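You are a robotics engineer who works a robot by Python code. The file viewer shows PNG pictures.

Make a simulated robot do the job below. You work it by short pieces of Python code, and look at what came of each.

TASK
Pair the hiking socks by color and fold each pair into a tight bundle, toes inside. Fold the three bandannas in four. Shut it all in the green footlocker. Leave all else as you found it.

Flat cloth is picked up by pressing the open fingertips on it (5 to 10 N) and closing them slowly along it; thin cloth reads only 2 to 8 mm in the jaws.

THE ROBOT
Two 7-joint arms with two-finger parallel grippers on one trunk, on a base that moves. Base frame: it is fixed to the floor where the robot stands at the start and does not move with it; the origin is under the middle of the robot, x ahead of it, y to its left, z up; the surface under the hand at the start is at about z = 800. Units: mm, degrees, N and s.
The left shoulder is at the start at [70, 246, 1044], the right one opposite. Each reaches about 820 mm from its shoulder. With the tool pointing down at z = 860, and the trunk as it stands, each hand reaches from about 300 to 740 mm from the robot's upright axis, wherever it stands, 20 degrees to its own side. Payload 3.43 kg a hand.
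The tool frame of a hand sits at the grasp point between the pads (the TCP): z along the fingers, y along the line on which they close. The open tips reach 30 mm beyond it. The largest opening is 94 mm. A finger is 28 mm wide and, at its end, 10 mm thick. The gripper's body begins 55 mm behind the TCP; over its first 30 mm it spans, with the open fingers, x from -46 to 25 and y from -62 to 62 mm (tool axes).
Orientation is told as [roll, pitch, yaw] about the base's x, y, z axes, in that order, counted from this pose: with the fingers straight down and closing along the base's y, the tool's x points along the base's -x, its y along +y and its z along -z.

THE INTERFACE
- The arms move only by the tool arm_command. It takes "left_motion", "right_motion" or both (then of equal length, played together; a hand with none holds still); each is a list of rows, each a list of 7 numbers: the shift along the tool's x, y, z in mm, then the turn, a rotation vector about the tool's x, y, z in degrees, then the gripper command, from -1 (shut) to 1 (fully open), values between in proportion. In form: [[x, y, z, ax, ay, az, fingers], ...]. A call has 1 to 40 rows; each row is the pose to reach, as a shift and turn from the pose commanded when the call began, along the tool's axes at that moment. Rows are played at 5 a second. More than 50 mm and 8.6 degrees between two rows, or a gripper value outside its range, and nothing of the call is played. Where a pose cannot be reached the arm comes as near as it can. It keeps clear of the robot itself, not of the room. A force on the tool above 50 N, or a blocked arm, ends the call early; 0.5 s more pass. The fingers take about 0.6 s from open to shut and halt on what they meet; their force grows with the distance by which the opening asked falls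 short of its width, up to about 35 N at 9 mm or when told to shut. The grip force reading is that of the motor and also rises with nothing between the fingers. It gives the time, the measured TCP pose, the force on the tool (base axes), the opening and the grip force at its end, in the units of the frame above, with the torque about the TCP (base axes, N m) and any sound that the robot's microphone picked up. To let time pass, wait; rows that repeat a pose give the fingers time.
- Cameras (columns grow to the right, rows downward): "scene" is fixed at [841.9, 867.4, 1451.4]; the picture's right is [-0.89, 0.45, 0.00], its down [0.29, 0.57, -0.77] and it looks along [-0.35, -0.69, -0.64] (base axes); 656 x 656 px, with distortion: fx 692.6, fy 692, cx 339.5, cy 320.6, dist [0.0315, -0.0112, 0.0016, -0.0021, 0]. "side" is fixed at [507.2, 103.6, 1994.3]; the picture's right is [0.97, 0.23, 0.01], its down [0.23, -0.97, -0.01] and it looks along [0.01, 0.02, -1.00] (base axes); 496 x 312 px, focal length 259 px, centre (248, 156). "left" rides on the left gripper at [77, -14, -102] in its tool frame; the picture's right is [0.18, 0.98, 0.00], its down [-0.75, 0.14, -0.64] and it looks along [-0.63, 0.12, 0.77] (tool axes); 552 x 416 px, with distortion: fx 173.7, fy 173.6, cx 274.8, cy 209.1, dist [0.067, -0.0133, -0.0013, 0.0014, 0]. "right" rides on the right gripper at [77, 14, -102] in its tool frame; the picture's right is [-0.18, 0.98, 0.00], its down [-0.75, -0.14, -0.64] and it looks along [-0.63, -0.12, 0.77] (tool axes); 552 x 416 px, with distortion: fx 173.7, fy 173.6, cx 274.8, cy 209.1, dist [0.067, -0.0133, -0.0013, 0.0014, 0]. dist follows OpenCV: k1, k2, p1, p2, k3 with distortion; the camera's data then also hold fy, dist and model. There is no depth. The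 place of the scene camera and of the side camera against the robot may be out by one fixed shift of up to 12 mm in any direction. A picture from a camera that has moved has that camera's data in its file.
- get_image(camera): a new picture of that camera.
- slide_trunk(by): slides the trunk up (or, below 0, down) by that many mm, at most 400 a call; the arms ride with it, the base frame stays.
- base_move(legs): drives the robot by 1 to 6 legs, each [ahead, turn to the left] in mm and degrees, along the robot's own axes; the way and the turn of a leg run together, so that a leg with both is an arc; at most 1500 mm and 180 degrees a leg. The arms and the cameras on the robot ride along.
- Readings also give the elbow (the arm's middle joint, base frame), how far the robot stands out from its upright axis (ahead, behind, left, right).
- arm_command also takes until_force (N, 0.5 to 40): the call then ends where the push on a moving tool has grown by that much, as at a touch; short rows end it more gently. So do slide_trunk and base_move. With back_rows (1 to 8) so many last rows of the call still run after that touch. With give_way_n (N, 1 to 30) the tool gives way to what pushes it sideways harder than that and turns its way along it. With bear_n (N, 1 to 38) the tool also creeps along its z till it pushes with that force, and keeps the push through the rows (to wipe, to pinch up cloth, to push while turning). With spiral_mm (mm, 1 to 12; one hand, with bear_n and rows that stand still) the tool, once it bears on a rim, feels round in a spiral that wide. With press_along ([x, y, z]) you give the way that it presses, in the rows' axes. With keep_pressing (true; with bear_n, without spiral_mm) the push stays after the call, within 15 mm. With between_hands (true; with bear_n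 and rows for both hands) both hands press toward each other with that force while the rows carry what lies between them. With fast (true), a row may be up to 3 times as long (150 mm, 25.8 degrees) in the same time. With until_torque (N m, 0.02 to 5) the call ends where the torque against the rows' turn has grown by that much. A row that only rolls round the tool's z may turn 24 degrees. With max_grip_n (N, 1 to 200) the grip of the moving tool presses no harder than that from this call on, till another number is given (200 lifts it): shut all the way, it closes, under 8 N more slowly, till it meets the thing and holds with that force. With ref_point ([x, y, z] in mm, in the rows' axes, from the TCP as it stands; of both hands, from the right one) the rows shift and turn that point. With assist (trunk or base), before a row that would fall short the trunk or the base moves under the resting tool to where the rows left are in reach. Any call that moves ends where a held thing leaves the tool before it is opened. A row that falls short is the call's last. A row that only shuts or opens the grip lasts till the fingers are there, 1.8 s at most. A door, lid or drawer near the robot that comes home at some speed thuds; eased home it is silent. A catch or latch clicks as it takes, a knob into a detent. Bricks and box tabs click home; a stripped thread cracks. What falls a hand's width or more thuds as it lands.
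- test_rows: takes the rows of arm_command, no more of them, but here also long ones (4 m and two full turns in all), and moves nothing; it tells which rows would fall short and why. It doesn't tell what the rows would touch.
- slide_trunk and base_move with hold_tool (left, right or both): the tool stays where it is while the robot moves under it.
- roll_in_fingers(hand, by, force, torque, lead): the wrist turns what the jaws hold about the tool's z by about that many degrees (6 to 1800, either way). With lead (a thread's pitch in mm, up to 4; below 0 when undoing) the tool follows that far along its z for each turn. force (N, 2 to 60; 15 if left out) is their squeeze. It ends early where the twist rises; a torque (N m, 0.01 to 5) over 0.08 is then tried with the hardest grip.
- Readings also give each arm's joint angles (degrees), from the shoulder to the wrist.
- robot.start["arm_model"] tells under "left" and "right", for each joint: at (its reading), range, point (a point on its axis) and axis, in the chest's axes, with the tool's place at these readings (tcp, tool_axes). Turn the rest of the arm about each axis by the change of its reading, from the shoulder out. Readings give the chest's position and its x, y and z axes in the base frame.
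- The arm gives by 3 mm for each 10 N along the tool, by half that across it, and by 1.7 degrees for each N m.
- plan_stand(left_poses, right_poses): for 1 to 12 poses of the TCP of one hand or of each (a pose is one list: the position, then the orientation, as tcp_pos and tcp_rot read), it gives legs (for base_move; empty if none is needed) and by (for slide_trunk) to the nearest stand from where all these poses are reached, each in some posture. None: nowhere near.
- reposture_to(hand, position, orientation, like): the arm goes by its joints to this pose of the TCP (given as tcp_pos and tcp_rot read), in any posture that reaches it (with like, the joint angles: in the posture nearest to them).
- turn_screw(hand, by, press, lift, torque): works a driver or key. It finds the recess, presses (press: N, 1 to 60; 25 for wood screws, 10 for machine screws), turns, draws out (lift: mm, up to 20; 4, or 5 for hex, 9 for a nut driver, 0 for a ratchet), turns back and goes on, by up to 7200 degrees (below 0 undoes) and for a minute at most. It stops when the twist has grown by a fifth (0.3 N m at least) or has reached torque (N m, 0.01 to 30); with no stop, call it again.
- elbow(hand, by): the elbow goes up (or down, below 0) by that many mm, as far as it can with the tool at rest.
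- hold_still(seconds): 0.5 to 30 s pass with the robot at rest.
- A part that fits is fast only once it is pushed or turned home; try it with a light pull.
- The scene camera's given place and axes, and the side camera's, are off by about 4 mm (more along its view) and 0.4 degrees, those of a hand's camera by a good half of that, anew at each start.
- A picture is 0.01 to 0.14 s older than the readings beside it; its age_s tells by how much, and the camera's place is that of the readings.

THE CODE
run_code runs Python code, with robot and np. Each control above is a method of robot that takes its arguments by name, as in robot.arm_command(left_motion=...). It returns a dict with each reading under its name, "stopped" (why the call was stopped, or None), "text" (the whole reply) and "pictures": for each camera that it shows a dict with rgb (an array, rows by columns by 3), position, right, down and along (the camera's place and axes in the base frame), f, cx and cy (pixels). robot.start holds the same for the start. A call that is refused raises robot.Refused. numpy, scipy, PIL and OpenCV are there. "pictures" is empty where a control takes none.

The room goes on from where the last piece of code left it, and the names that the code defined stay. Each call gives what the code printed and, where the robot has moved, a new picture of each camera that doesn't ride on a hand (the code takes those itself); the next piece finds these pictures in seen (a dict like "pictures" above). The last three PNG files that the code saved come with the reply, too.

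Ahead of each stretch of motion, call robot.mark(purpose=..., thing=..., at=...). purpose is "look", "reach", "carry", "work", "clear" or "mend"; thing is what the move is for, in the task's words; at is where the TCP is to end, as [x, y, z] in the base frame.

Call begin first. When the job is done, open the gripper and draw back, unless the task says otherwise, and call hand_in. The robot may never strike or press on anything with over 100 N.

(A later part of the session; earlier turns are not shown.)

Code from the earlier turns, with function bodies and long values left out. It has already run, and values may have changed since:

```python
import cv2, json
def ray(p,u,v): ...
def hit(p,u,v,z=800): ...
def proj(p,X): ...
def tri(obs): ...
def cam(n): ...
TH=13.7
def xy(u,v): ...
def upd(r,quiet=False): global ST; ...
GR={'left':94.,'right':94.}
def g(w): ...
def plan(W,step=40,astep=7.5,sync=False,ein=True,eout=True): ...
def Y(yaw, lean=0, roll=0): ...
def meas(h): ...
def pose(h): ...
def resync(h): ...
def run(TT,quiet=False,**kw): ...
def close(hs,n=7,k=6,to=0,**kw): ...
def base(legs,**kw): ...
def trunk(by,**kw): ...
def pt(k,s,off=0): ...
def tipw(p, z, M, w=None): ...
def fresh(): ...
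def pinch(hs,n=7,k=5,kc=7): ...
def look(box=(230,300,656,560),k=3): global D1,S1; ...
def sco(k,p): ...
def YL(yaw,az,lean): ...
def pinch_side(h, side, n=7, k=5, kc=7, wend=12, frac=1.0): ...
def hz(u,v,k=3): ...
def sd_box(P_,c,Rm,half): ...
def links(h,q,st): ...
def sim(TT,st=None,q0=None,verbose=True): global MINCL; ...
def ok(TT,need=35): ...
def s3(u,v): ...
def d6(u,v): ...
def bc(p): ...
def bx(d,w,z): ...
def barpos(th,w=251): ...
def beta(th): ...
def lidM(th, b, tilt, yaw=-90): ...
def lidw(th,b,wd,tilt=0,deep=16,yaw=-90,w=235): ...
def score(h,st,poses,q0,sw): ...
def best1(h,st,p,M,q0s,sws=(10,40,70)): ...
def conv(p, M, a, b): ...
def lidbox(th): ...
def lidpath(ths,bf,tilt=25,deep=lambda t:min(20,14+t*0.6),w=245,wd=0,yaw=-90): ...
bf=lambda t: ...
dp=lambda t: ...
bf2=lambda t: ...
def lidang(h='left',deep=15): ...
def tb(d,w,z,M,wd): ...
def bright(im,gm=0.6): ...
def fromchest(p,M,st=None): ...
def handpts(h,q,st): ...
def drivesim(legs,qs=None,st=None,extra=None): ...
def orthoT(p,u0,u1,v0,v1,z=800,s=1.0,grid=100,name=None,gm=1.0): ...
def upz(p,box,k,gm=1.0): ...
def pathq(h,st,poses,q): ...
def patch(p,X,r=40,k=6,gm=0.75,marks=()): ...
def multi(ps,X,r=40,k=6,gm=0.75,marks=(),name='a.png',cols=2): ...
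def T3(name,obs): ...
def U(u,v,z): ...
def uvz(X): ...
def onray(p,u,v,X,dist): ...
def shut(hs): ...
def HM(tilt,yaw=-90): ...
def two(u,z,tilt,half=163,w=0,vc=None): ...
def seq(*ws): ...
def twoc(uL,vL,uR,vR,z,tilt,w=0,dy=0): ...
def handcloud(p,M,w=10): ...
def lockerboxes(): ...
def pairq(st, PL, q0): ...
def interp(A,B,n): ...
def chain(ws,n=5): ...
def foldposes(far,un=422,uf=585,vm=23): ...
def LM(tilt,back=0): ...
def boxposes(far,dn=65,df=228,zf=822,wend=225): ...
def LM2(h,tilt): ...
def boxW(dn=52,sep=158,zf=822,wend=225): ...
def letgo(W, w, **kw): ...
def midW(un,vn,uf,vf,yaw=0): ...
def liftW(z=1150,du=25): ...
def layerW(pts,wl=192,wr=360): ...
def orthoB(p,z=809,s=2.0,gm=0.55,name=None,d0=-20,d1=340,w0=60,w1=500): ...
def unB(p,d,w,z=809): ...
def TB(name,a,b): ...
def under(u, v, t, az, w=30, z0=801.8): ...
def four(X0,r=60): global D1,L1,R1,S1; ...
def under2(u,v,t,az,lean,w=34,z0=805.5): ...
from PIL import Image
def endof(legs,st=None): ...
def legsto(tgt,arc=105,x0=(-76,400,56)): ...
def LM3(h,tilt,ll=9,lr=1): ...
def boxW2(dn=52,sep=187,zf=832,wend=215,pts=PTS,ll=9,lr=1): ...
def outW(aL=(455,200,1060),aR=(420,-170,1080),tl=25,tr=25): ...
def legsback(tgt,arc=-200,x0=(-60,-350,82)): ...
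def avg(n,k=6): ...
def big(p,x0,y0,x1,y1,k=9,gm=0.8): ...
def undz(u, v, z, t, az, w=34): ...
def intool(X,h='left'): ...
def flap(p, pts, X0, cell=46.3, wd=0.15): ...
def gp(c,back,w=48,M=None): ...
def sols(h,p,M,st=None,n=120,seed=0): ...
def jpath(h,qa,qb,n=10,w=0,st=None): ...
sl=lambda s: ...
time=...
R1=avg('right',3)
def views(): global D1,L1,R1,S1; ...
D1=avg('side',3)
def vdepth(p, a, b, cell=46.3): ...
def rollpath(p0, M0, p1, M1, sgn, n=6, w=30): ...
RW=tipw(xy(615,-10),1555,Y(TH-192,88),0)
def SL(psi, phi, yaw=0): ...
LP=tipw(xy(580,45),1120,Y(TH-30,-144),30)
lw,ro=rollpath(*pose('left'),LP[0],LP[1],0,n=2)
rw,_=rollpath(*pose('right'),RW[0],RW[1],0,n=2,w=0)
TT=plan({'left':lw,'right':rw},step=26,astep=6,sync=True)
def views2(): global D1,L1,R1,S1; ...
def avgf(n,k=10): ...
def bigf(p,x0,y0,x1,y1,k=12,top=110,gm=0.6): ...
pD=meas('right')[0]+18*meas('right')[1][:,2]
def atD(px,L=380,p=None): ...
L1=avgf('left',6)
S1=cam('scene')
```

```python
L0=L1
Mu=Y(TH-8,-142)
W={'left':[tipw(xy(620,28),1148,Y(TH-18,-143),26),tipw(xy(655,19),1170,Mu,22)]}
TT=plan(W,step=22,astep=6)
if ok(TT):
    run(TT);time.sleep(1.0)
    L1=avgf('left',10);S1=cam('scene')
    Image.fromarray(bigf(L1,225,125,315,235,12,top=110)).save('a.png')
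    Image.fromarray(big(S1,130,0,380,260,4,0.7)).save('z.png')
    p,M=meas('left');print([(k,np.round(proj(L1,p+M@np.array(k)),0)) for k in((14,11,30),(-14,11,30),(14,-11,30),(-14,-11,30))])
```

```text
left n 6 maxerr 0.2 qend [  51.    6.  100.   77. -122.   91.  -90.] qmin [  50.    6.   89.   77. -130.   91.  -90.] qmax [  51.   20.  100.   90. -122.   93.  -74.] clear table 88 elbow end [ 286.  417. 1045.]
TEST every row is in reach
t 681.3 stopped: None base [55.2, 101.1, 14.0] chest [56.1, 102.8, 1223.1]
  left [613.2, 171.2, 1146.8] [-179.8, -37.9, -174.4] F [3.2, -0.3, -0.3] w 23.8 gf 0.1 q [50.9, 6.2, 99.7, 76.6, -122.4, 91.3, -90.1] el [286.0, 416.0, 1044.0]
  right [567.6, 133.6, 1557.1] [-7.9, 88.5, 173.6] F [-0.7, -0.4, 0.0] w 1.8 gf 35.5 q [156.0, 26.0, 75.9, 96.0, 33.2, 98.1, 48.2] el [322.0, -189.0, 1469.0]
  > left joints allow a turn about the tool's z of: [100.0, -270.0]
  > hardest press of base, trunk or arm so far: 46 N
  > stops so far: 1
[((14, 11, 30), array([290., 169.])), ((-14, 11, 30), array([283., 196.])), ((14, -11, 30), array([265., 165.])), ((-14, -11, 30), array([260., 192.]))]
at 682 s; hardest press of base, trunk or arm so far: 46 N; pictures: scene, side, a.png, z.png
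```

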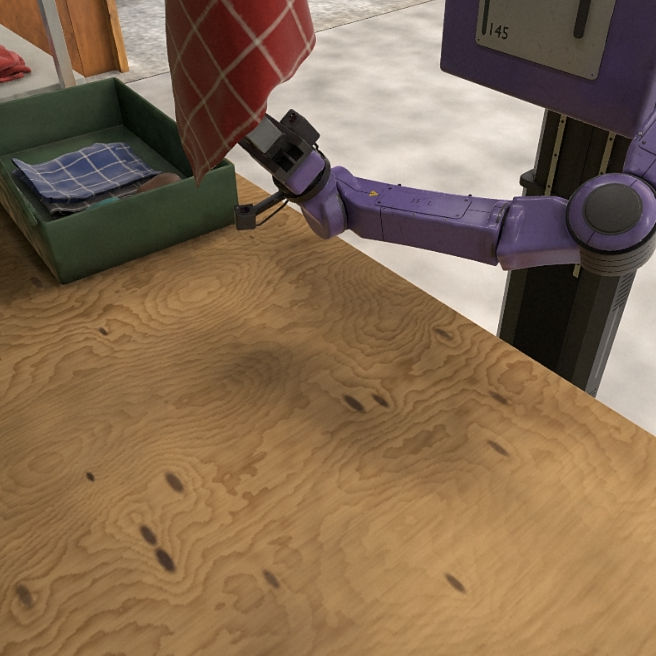

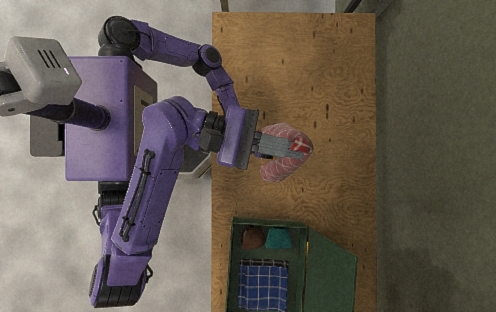

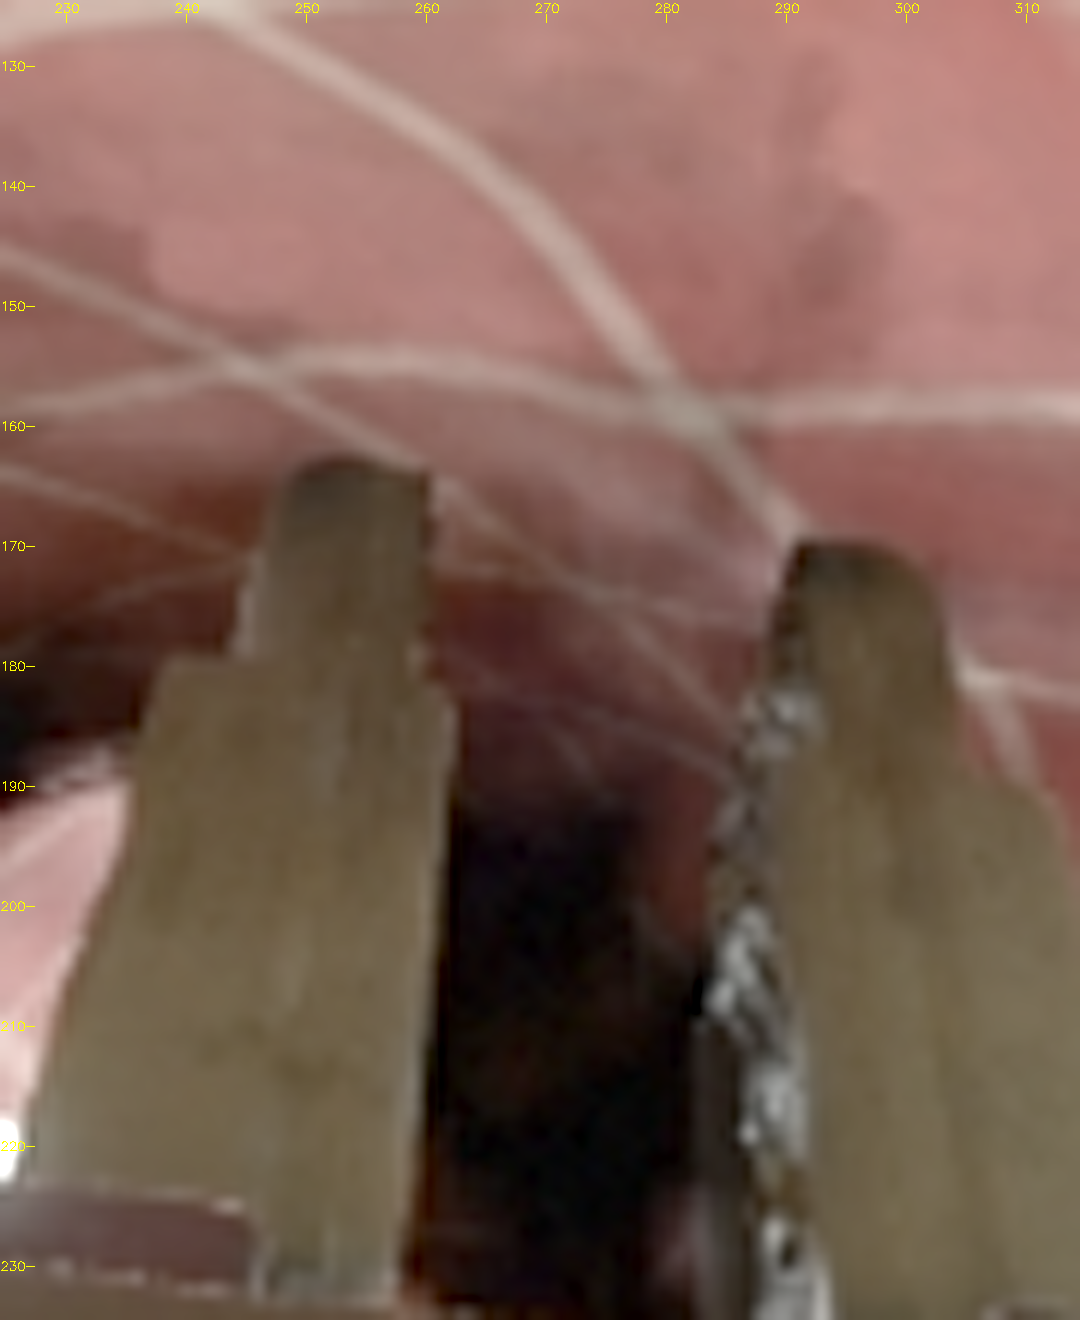

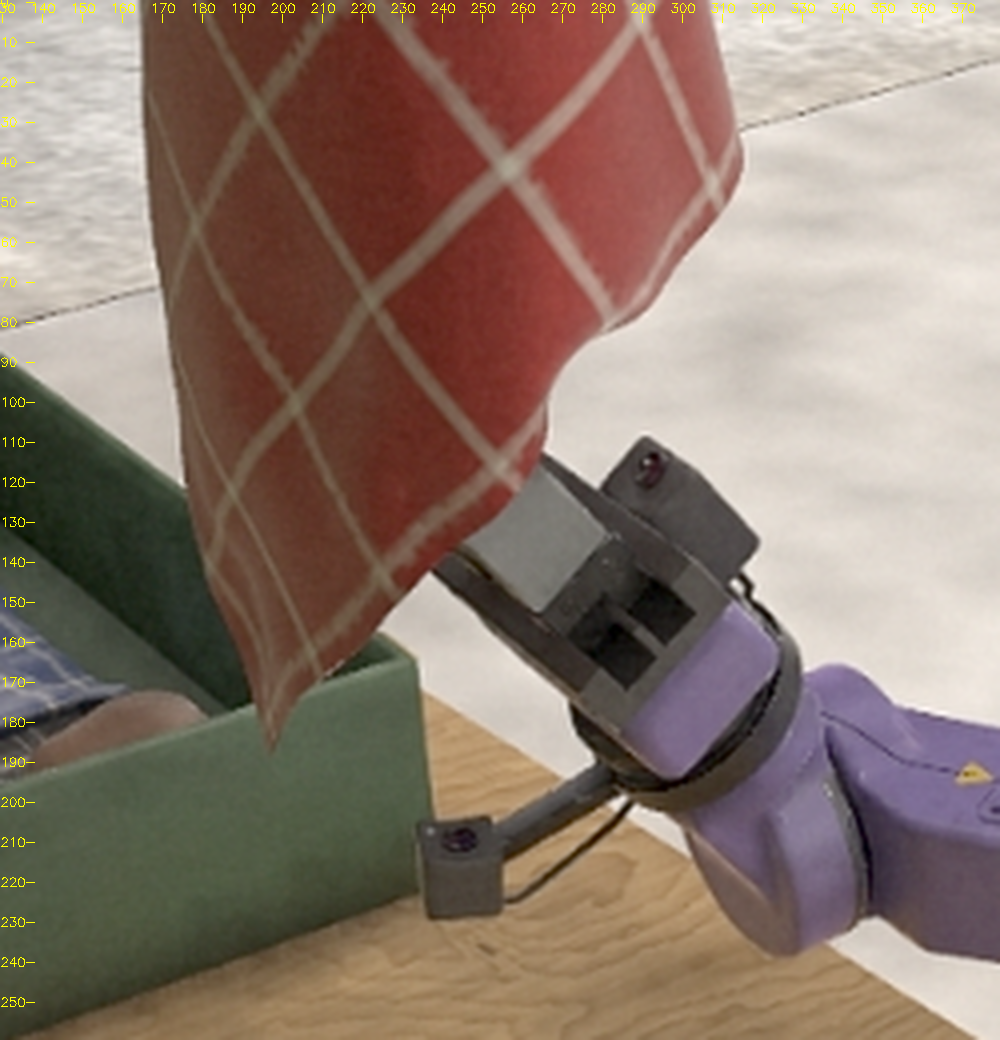

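```python
Image.fromarray(bigf(L0,200,105,310,210,10,top=110)).save('b.png')
Chem=[(205,145),(215,142),(225,137),(233,131),(239,124),(245,118),(254,116),(262,119),(267,126),(266,136),(262,148),(260,165),(258,179)]
Bhem=[(256,194),(259,181),(262,168),(267,158),(273,147),(276,140),(280,130)]
x0,y0,k=170,140,9
im=bigf(L1,x0,y0,330,250,k,top=130)
for z,c in((1180,(0,255,0)),(1200,(0,255,255)),(1220,(80,120,255))):
    for H in(Chem,Bhem):
        P=np.array([proj(L1,hit(L0,*px,z)) for px in H]);P=((P-[x0,y0]+.5)*k).astype(np.int32);cv2.polylines(im,[P],False,c,1)
    print(z,uvz(hit(L0,280,130,z)),uvz(hit(L0,273,147,z)),uvz(hit(L0,268,128,z)))
Image.fromarray(im).save('a.png')
```

```text
1180 [ 638.   13. 1180.] [ 617.   19. 1180.] [ 630.    1. 1180.]
1200 [ 645.   11. 1200.] [ 623.   17. 1200.] [ 637.   -3. 1200.]
1220 [ 653.    8. 1220.] [ 628.   15. 1220.] [ 644.   -6. 1220.]
at 682 s; hardest press of base, trunk or arm so far: 46 N; pictures: b.png, a.png
```

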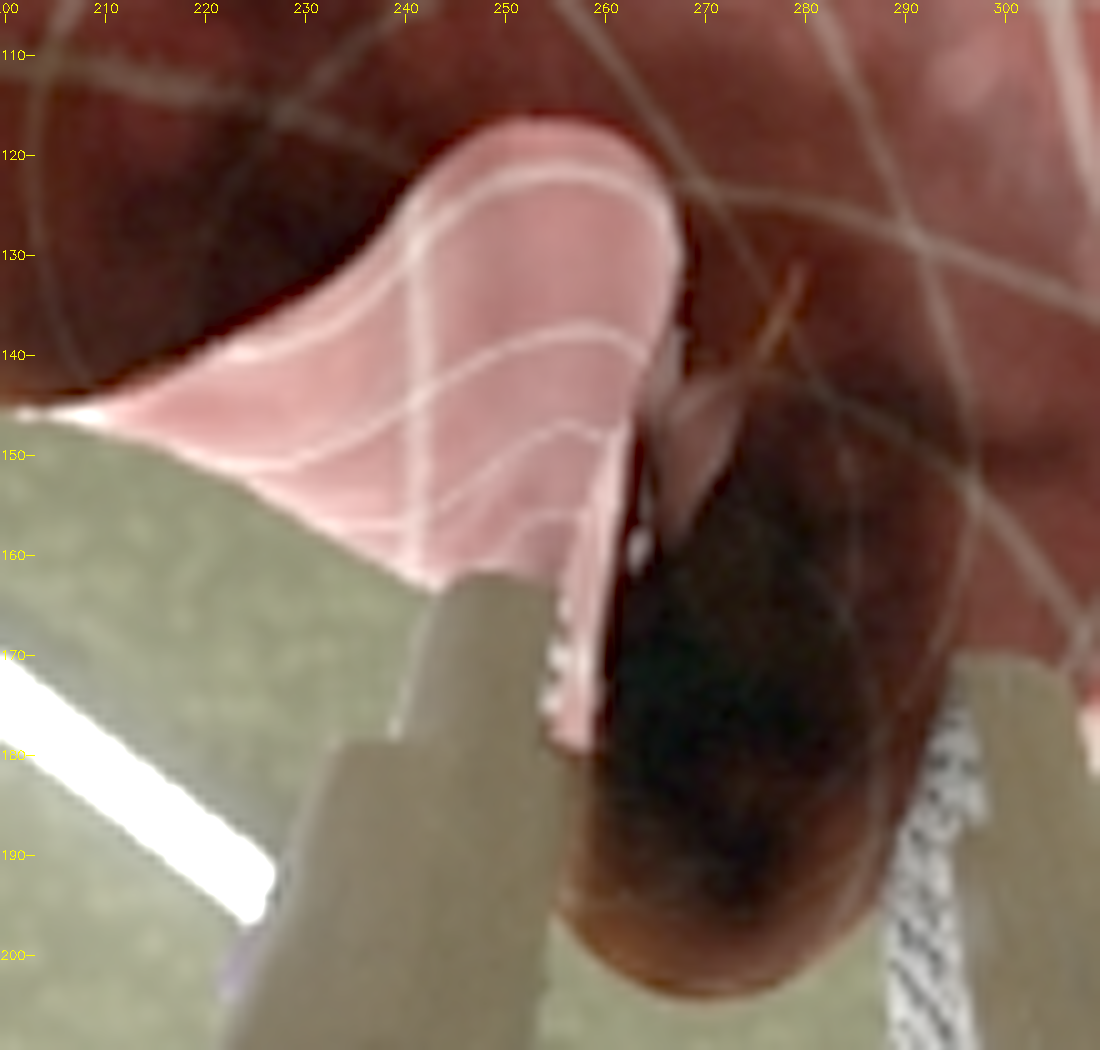

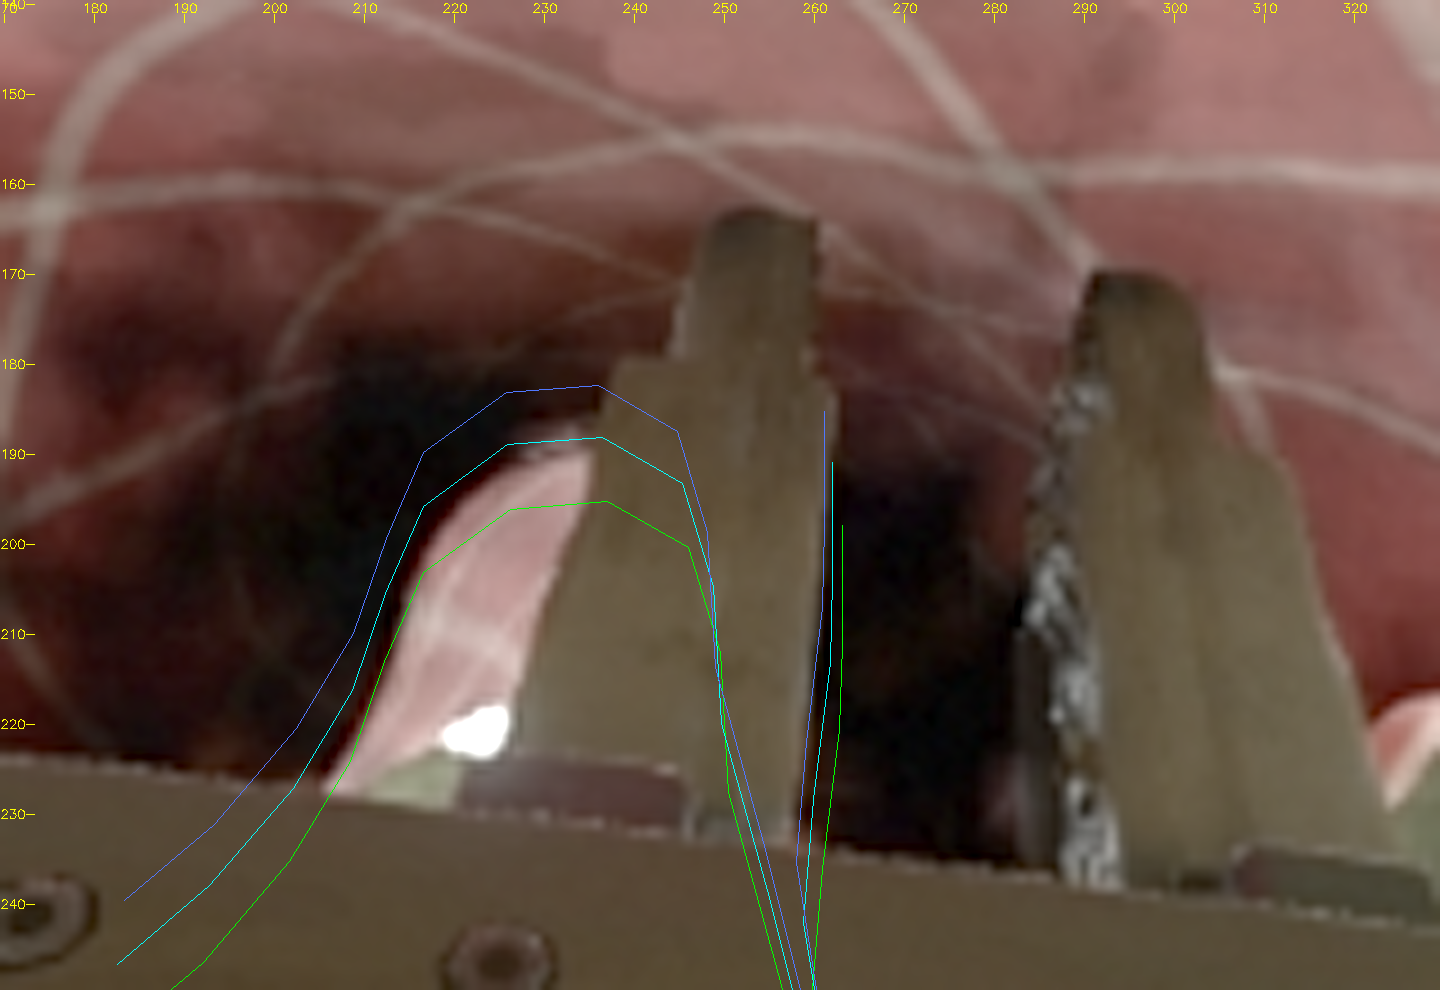

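```python
Mu=Y(TH-11,-142)
W={'left':[tipw(xy(659,14.5),1183,Mu,22),tipw(xy(660,14.2),1204,Mu,22)]}
TT=plan(W,step=9,astep=6)
def peek():
    global L1,S1
    time.sleep(0.6);L1=avgf('left',10);S1=cam('scene')
    Image.fromarray(bigf(L1,215,140,315,240,11,top=110)).save('a.png')
if ok(TT):
    run(TT);peek()
    print(proj(L1,U(645,11,1199)),intool(U(645,11,1199)))
```

```text
left n 6 maxerr 0.1 qend [  54.    8.  100.   80. -117.   86.  -88.] qmin [  52.    7.   99.   77. -122.   86.  -89.] qmax [  54.    8.  100.   80. -117.   90.  -87.] clear table 140 elbow end [ 294.  426. 1058.]
TEST every row is in reach
t 683.3 stopped: None base [55.2, 101.1, 14.0] chest [56.2, 102.7, 1223.1]
  left [619.8, 168.6, 1181.1] [-179.8, -38.0, -177.2] F [3.2, -0.2, -0.7] w 20.9 gf 0.1 q [54.7, 7.5, 100.1, 80.0, -117.0, 86.9, -88.7] el [296.0, 425.0, 1059.0]
  right [567.8, 133.4, 1557.0] [-8.1, 88.4, 173.4] F [-0.8, -0.3, 0.2] w 1.8 gf 34.9 q [156.0, 26.0, 75.9, 96.0, 33.2, 98.1, 48.2] el [322.0, -189.0, 1469.0]
  > left joints allow a turn about the tool's z of: [100.0, -270.0]
  > hardest press of base, trunk or arm so far: 46 N
  > stops so far: 1
(array(266.6), array(195.8)) [-7.9 -5.4 16.5]
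at 684 s; hardest press of base, trunk or arm so far: 46 N; pictures: scene, side, a.png
```

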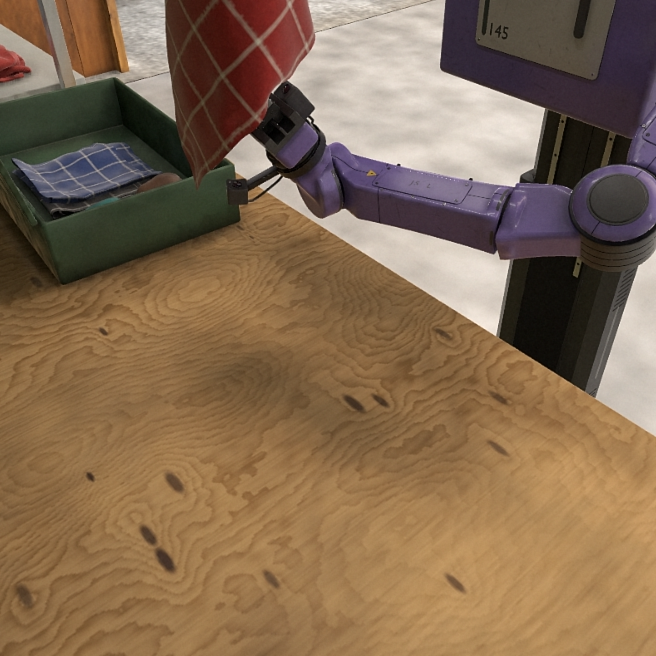

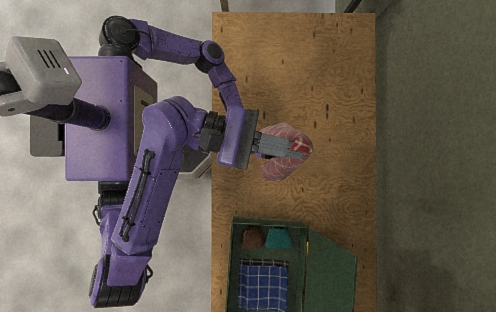

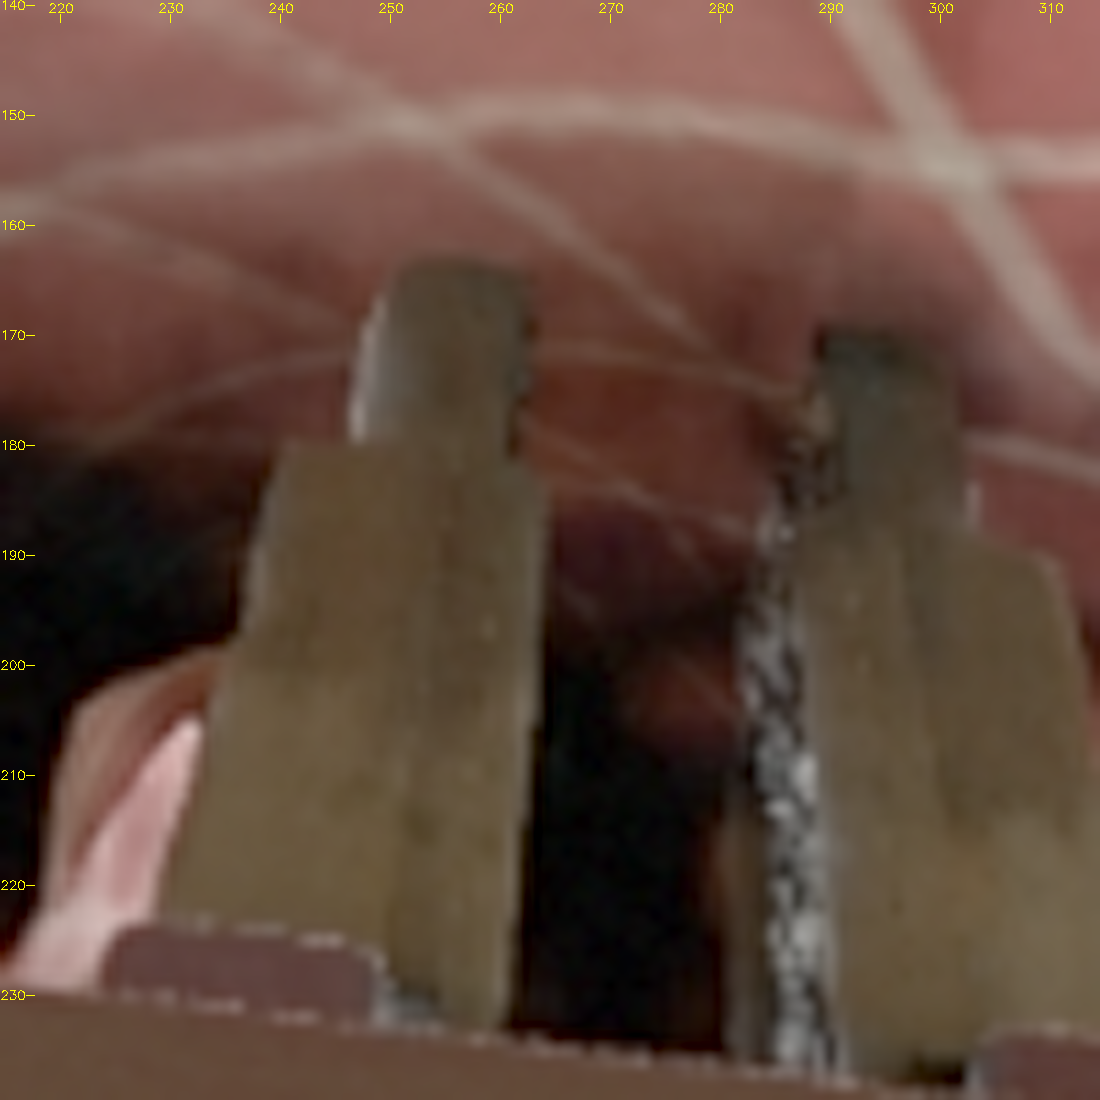

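```python
L1=avgf('left',24)
a=bigf(L1,250,172,295,240,16,top=45,gm=0.55)
g_=cv2.resize(cv2.GaussianBlur(L1['f32'][172:240,250:295,0],(0,0),0.6),None,fx=16,fy=16,interpolation=cv2.INTER_CUBIC)
g_=(255*np.clip(g_/25,0,1)**0.7).astype(np.uint8)
Image.fromarray(np.hstack([a,np.dstack([g_]*3)])).save('a.png')
print(np.round(L1['f32'][186:234:3,259:283,0]).astype(int))
```

```text
[[16 16 16 18 19 17 13 14 14 14 12 12 11 12 14 16 16 16 16 17 17 18 16 15]
 [17 18 17 18 20 13  6  7  7  7  7  6  6  7  7  8  9 12 13 12 12 12 12 12]
 [16 17 18 18 20  9  5  5  4  5  5  4  4  5  5  5  5  5  5  5  5  5  5  4]
 [17 17 18 19 18  8  4  4  5  7  5  4  4  3  2  2  1  1  1  1  0  1  1  4]
 [17 17 18 20 15  4  2  2  2  3  2  2  2  2  2  2  3  3  2  2  2  2  3 10]
 [18 19 21 23 19  3  0  0  0  0  1  1  3  4  5  6  7  8  9 10  9  9  9 14]
 [24 23 25 30 19  3  0  0  0  0  0  1  3  5  6  7  9 10 10 10 10 12 13 12]
 [22 23 24 25  7  1  1  1  0  0  0  0  1  2  2  3  4  4  4  5  5  6  5  7]
 [23 23 24 22  4  1  1  0  0  0  0  0  1  1  0  0  0  0  0  1  1  2  4  2]
 [25 25 25 19  3  0  0  0  0  0  0  0  0  0  0  0  0  0  0  1  2  2  7  6]
 [22 24 25  8  1  0  0  0  0  0  0  0  0  0  0  0  0  0  1  2  5 11 13 11]
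 [25 26 27  6  0  1  0  0  0  0  0  0  0  0  0  0  0  0  1  4  8 11 15 13]
 [24 26 24  4  0  0  0  0  0  0  0  0  0  0  0  0  0  1  1  3  6  7 10 11]
 [24 26 12  1  1  1  0  0  0  0  0  0  0  0  0  0  0  0  0  1  2  3  8 11]
 [24 27 11  1  1  0  0  0  0  0  0  0  0  0  0  1  1  1  1  1  2  3  9 11]
 [21 19  6  2  1  1  1  0  0  0  0  0  0  0  1  1  1  2  3  3  3  3  8 12]]
at 684 s; hardest press of base, trunk or arm so far: 46 N; pictures: a.png
```

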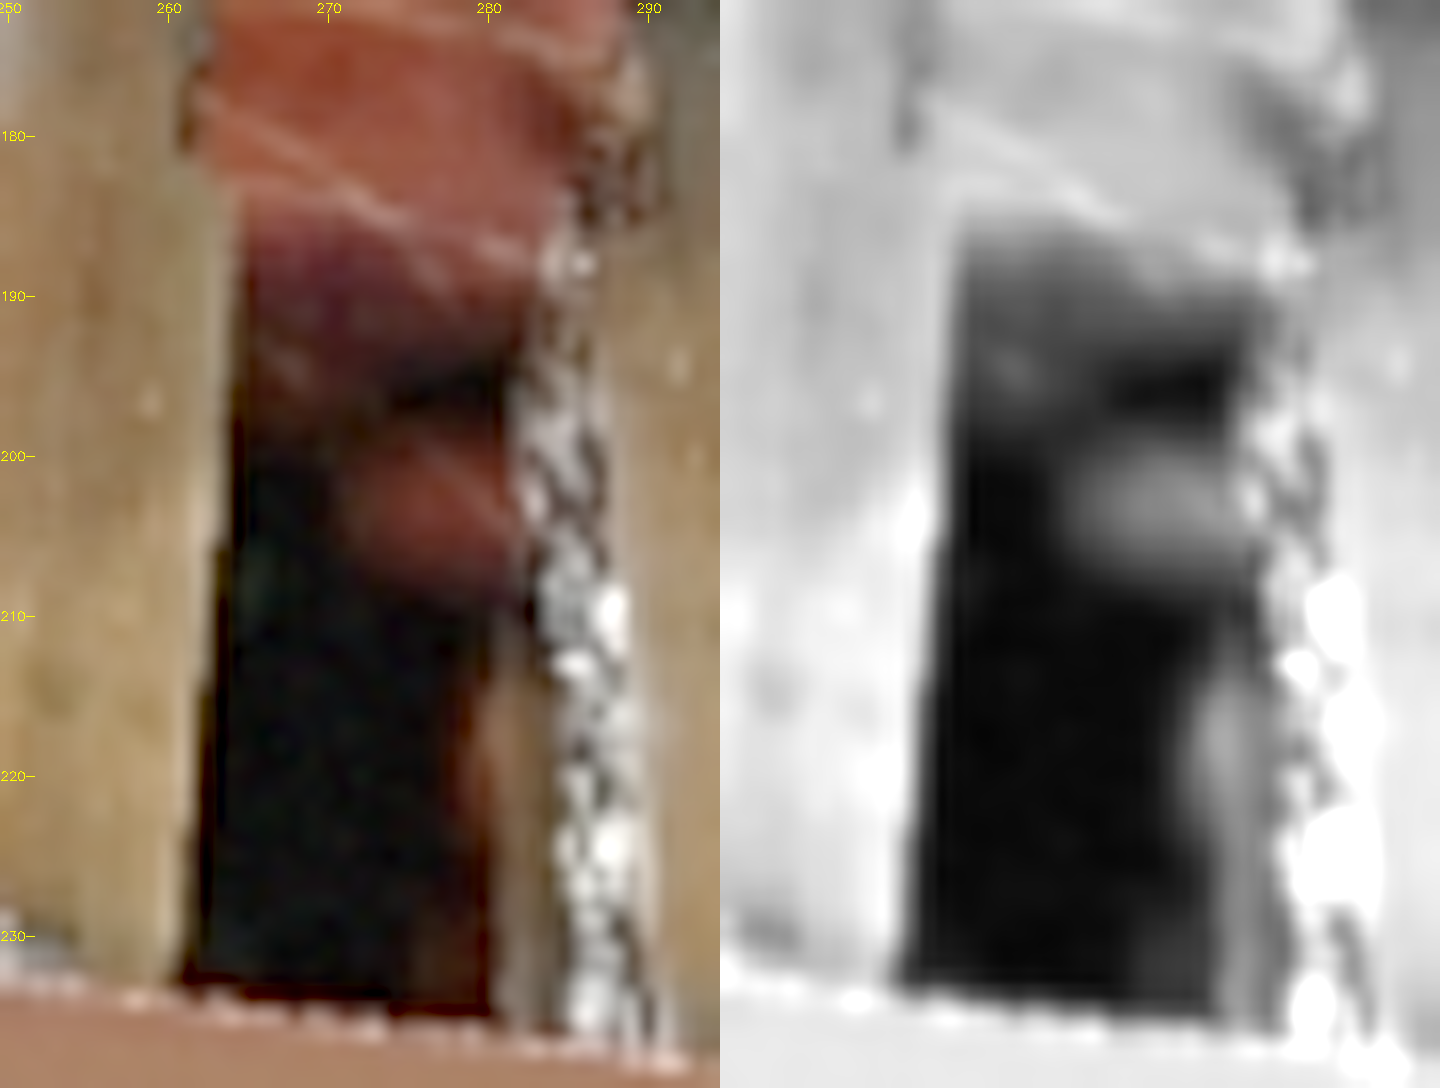

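```python
x0,y0,k=190,150,11
im=bigf(L1,x0,y0,320,245,k,top=110)
for z,c in((1199,(0,255,255)),):
    for H in(Chem,Bhem):
        P=np.array([proj(L1,hit(L0,*px,z)) for px in H]);P=((P-[x0,y0]+.5)*k).astype(np.int32);cv2.polylines(im,[P],False,c,1)
Image.fromarray(im).save('a.png')
for H in(Chem[3:],Bhem): print([tuple(float(x) for x in intool(hit(L0,*px,1199))) for px in H])
Image.fromarray(big(S1,150,0,330,208,5,0.7)).save('z.png')
```

```text
[(-32.4, -56.4, -2.8), (-23.6, -53.8, 4.1), (-15.6, -50.6, 10.4), (-9.4, -42.0, 15.2), (-7.8, -31.7, 16.5), (-11.2, -22.3, 13.9), (-20.2, -17.8, 6.9), (-32.6, -15.4, -2.8), (-48.6, -7.8, -15.3), (-62.3, -1.7, -25.9)]
[(-77.0, 5.0, -37.4), (-63.6, 0.6, -27.0), (-50.3, -3.7, -16.6), (-38.9, -3.9, -7.7), (-26.1, -3.5, 2.3), (-18.5, -4.2, 8.2), (-7.9, -5.5, 16.5)]
at 684 s; hardest press of base, trunk or arm so far: 46 N; pictures: a.png, z.png
```

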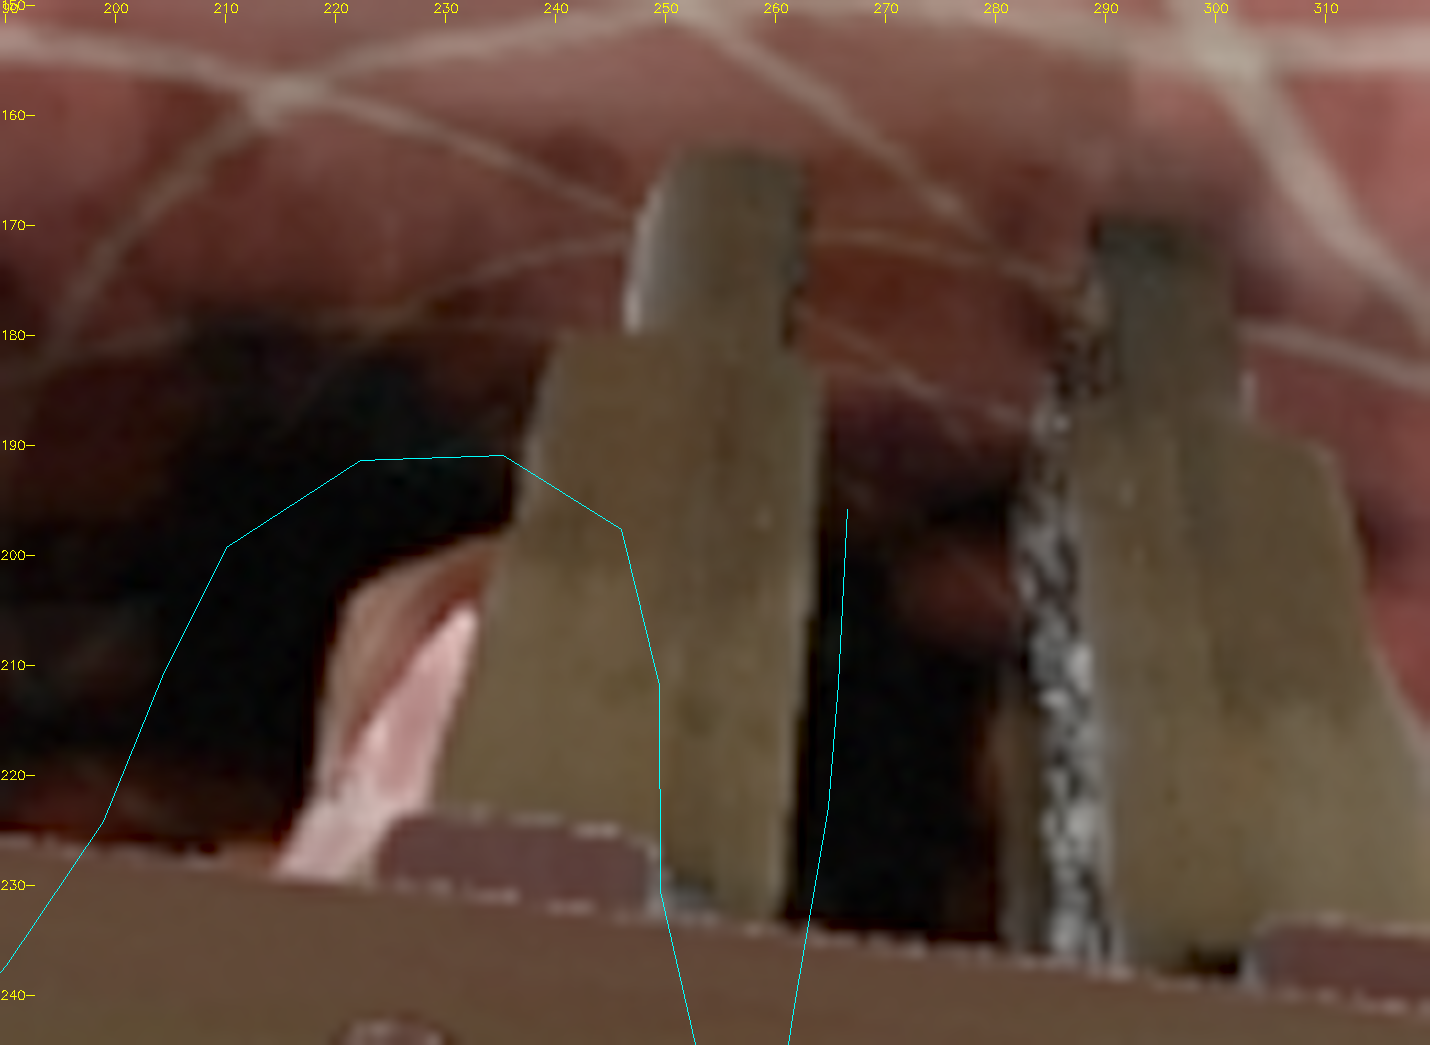

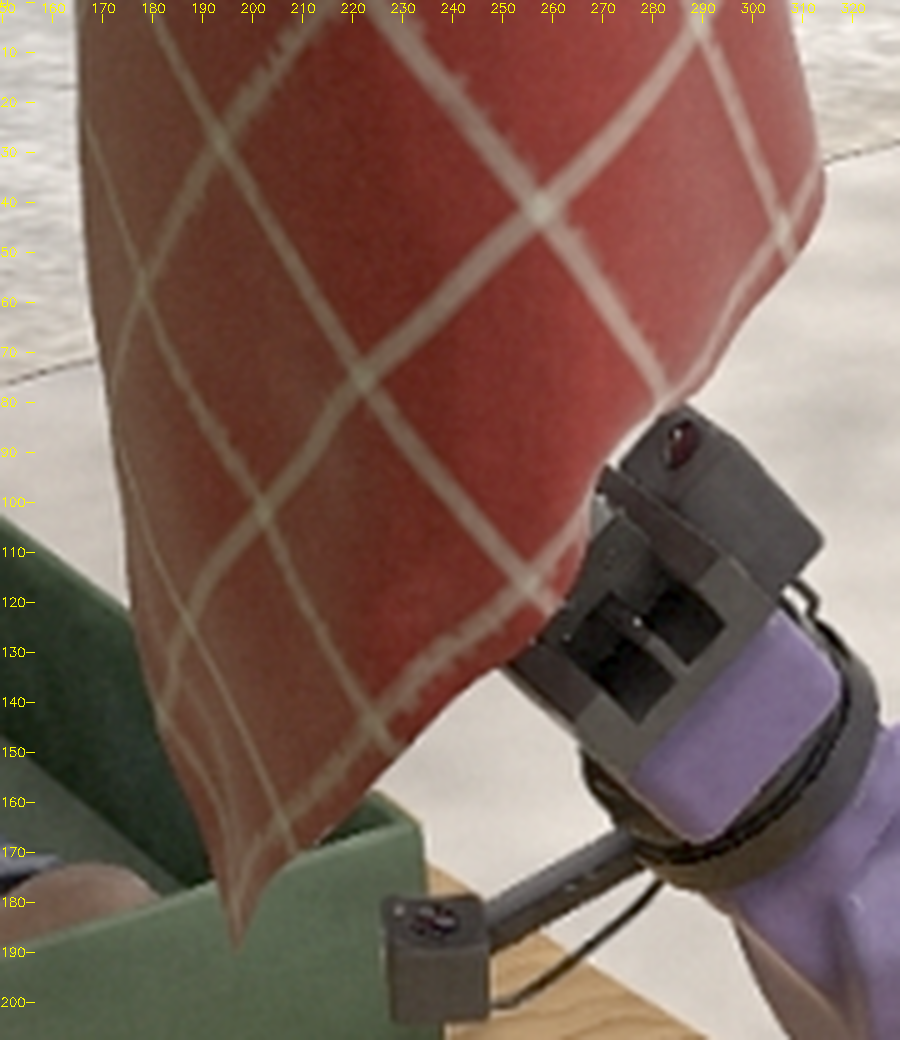

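```python
r=upd(robot.arm_command(left_motion=[[0,0,0,0,0,0,g(30)],[0,0,0,0,0,0,g(40)]]),True);GR['left']=40
time.sleep(0.6);L1=avgf('left',16)
Image.fromarray(np.hstack([bigf(L1,200,150,320,245,9,top=110),bigf(L1,240,165,305,240,11,top=40)[:855] if False else cv2.resize(bigf(L1,240,165,305,240,11,top=40),(741,855))])).save('a.png')
```

```text
at 686 s; hardest press of base, trunk or arm so far: 46 N; pictures: scene, side, a.png
```

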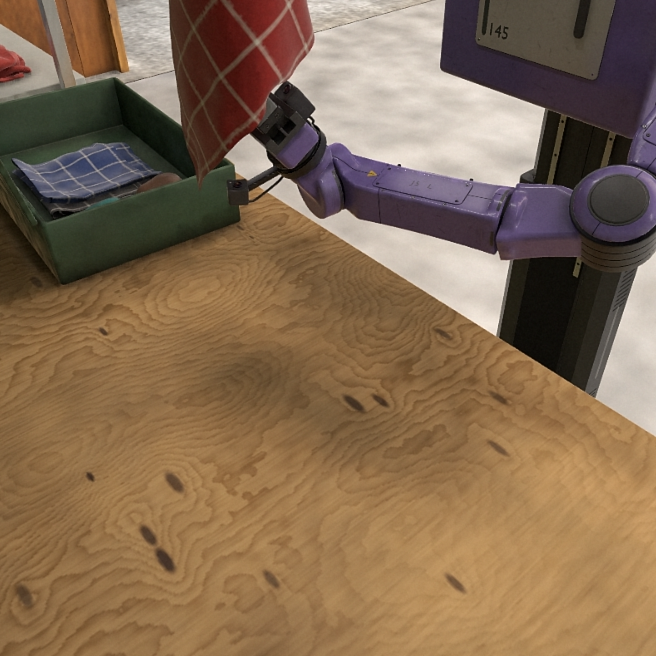

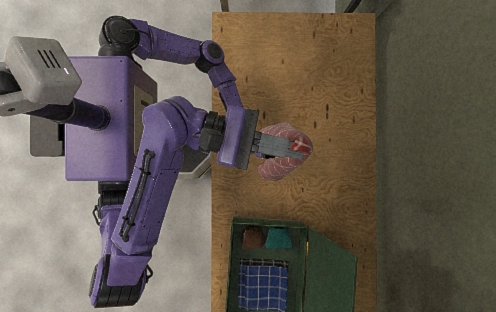

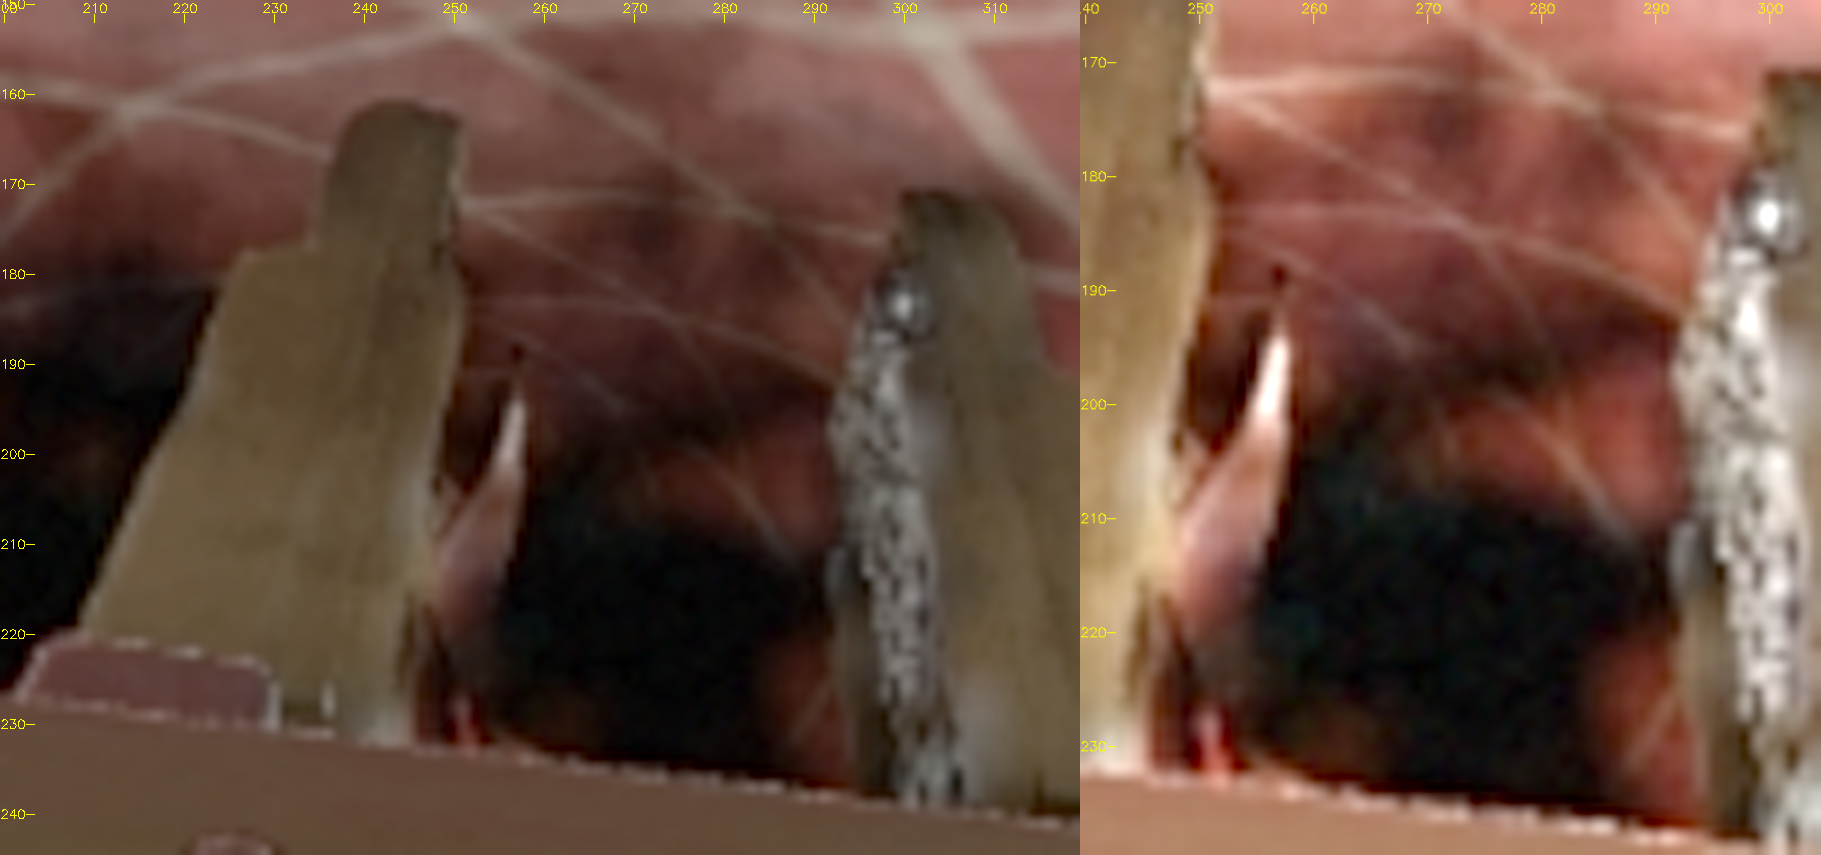

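```python
for z in(1192,1199,1206,1213):
    print(z,[tuple(float(x) for x in intool(hit(L1,*px,z))) for px in((257,188),(257.5,200),(255,213),(252,225))],uvz(hit(L1,257,188,z)))
```

```text
1192 [(-0.1, -14.0, 14.3), (-7.6, -12.2, 8.5), (-16.0, -12.7, 1.9), (-23.9, -13.7, -4.3)] [ 648.    2. 1192.]
1199 [(-4.0, -14.1, 20.2), (-11.8, -12.2, 14.1), (-20.7, -12.7, 7.1), (-29.0, -13.8, 0.7)] [ 648.    2. 1199.]
1206 [(-7.8, -14.1, 26.1), (-16.1, -12.2, 19.6), (-25.3, -12.7, 12.4), (-34.0, -13.8, 5.6)] [ 649.    2. 1206.]
1213 [(-11.7, -14.1, 31.9), (-20.3, -12.1, 25.2), (-30.0, -12.7, 17.6), (-39.0, -13.8, 10.6)] [ 649.    2. 1213.]
at 686 s; hardest press of base, trunk or arm so far: 46 N; pictures: none, as the robot has not moved
```

```python
p,M=pose('left')
W={'left':[(p+M@np.array([-12,-1,1.]),M,40)]}
run(plan(W,step=6),quiet=True)
time.sleep(0.6);L1=avgf('left',16)
Image.fromarray(np.hstack([bigf(L1,200,150,320,245,9,top=110),cv2.resize(bigf(L1,240,165,305,240,11,top=50),(741,855))])).save('a.png')
```

```text
at 688 s; hardest press of base, trunk or arm so far: 46 N; pictures: scene, side, a.png
```

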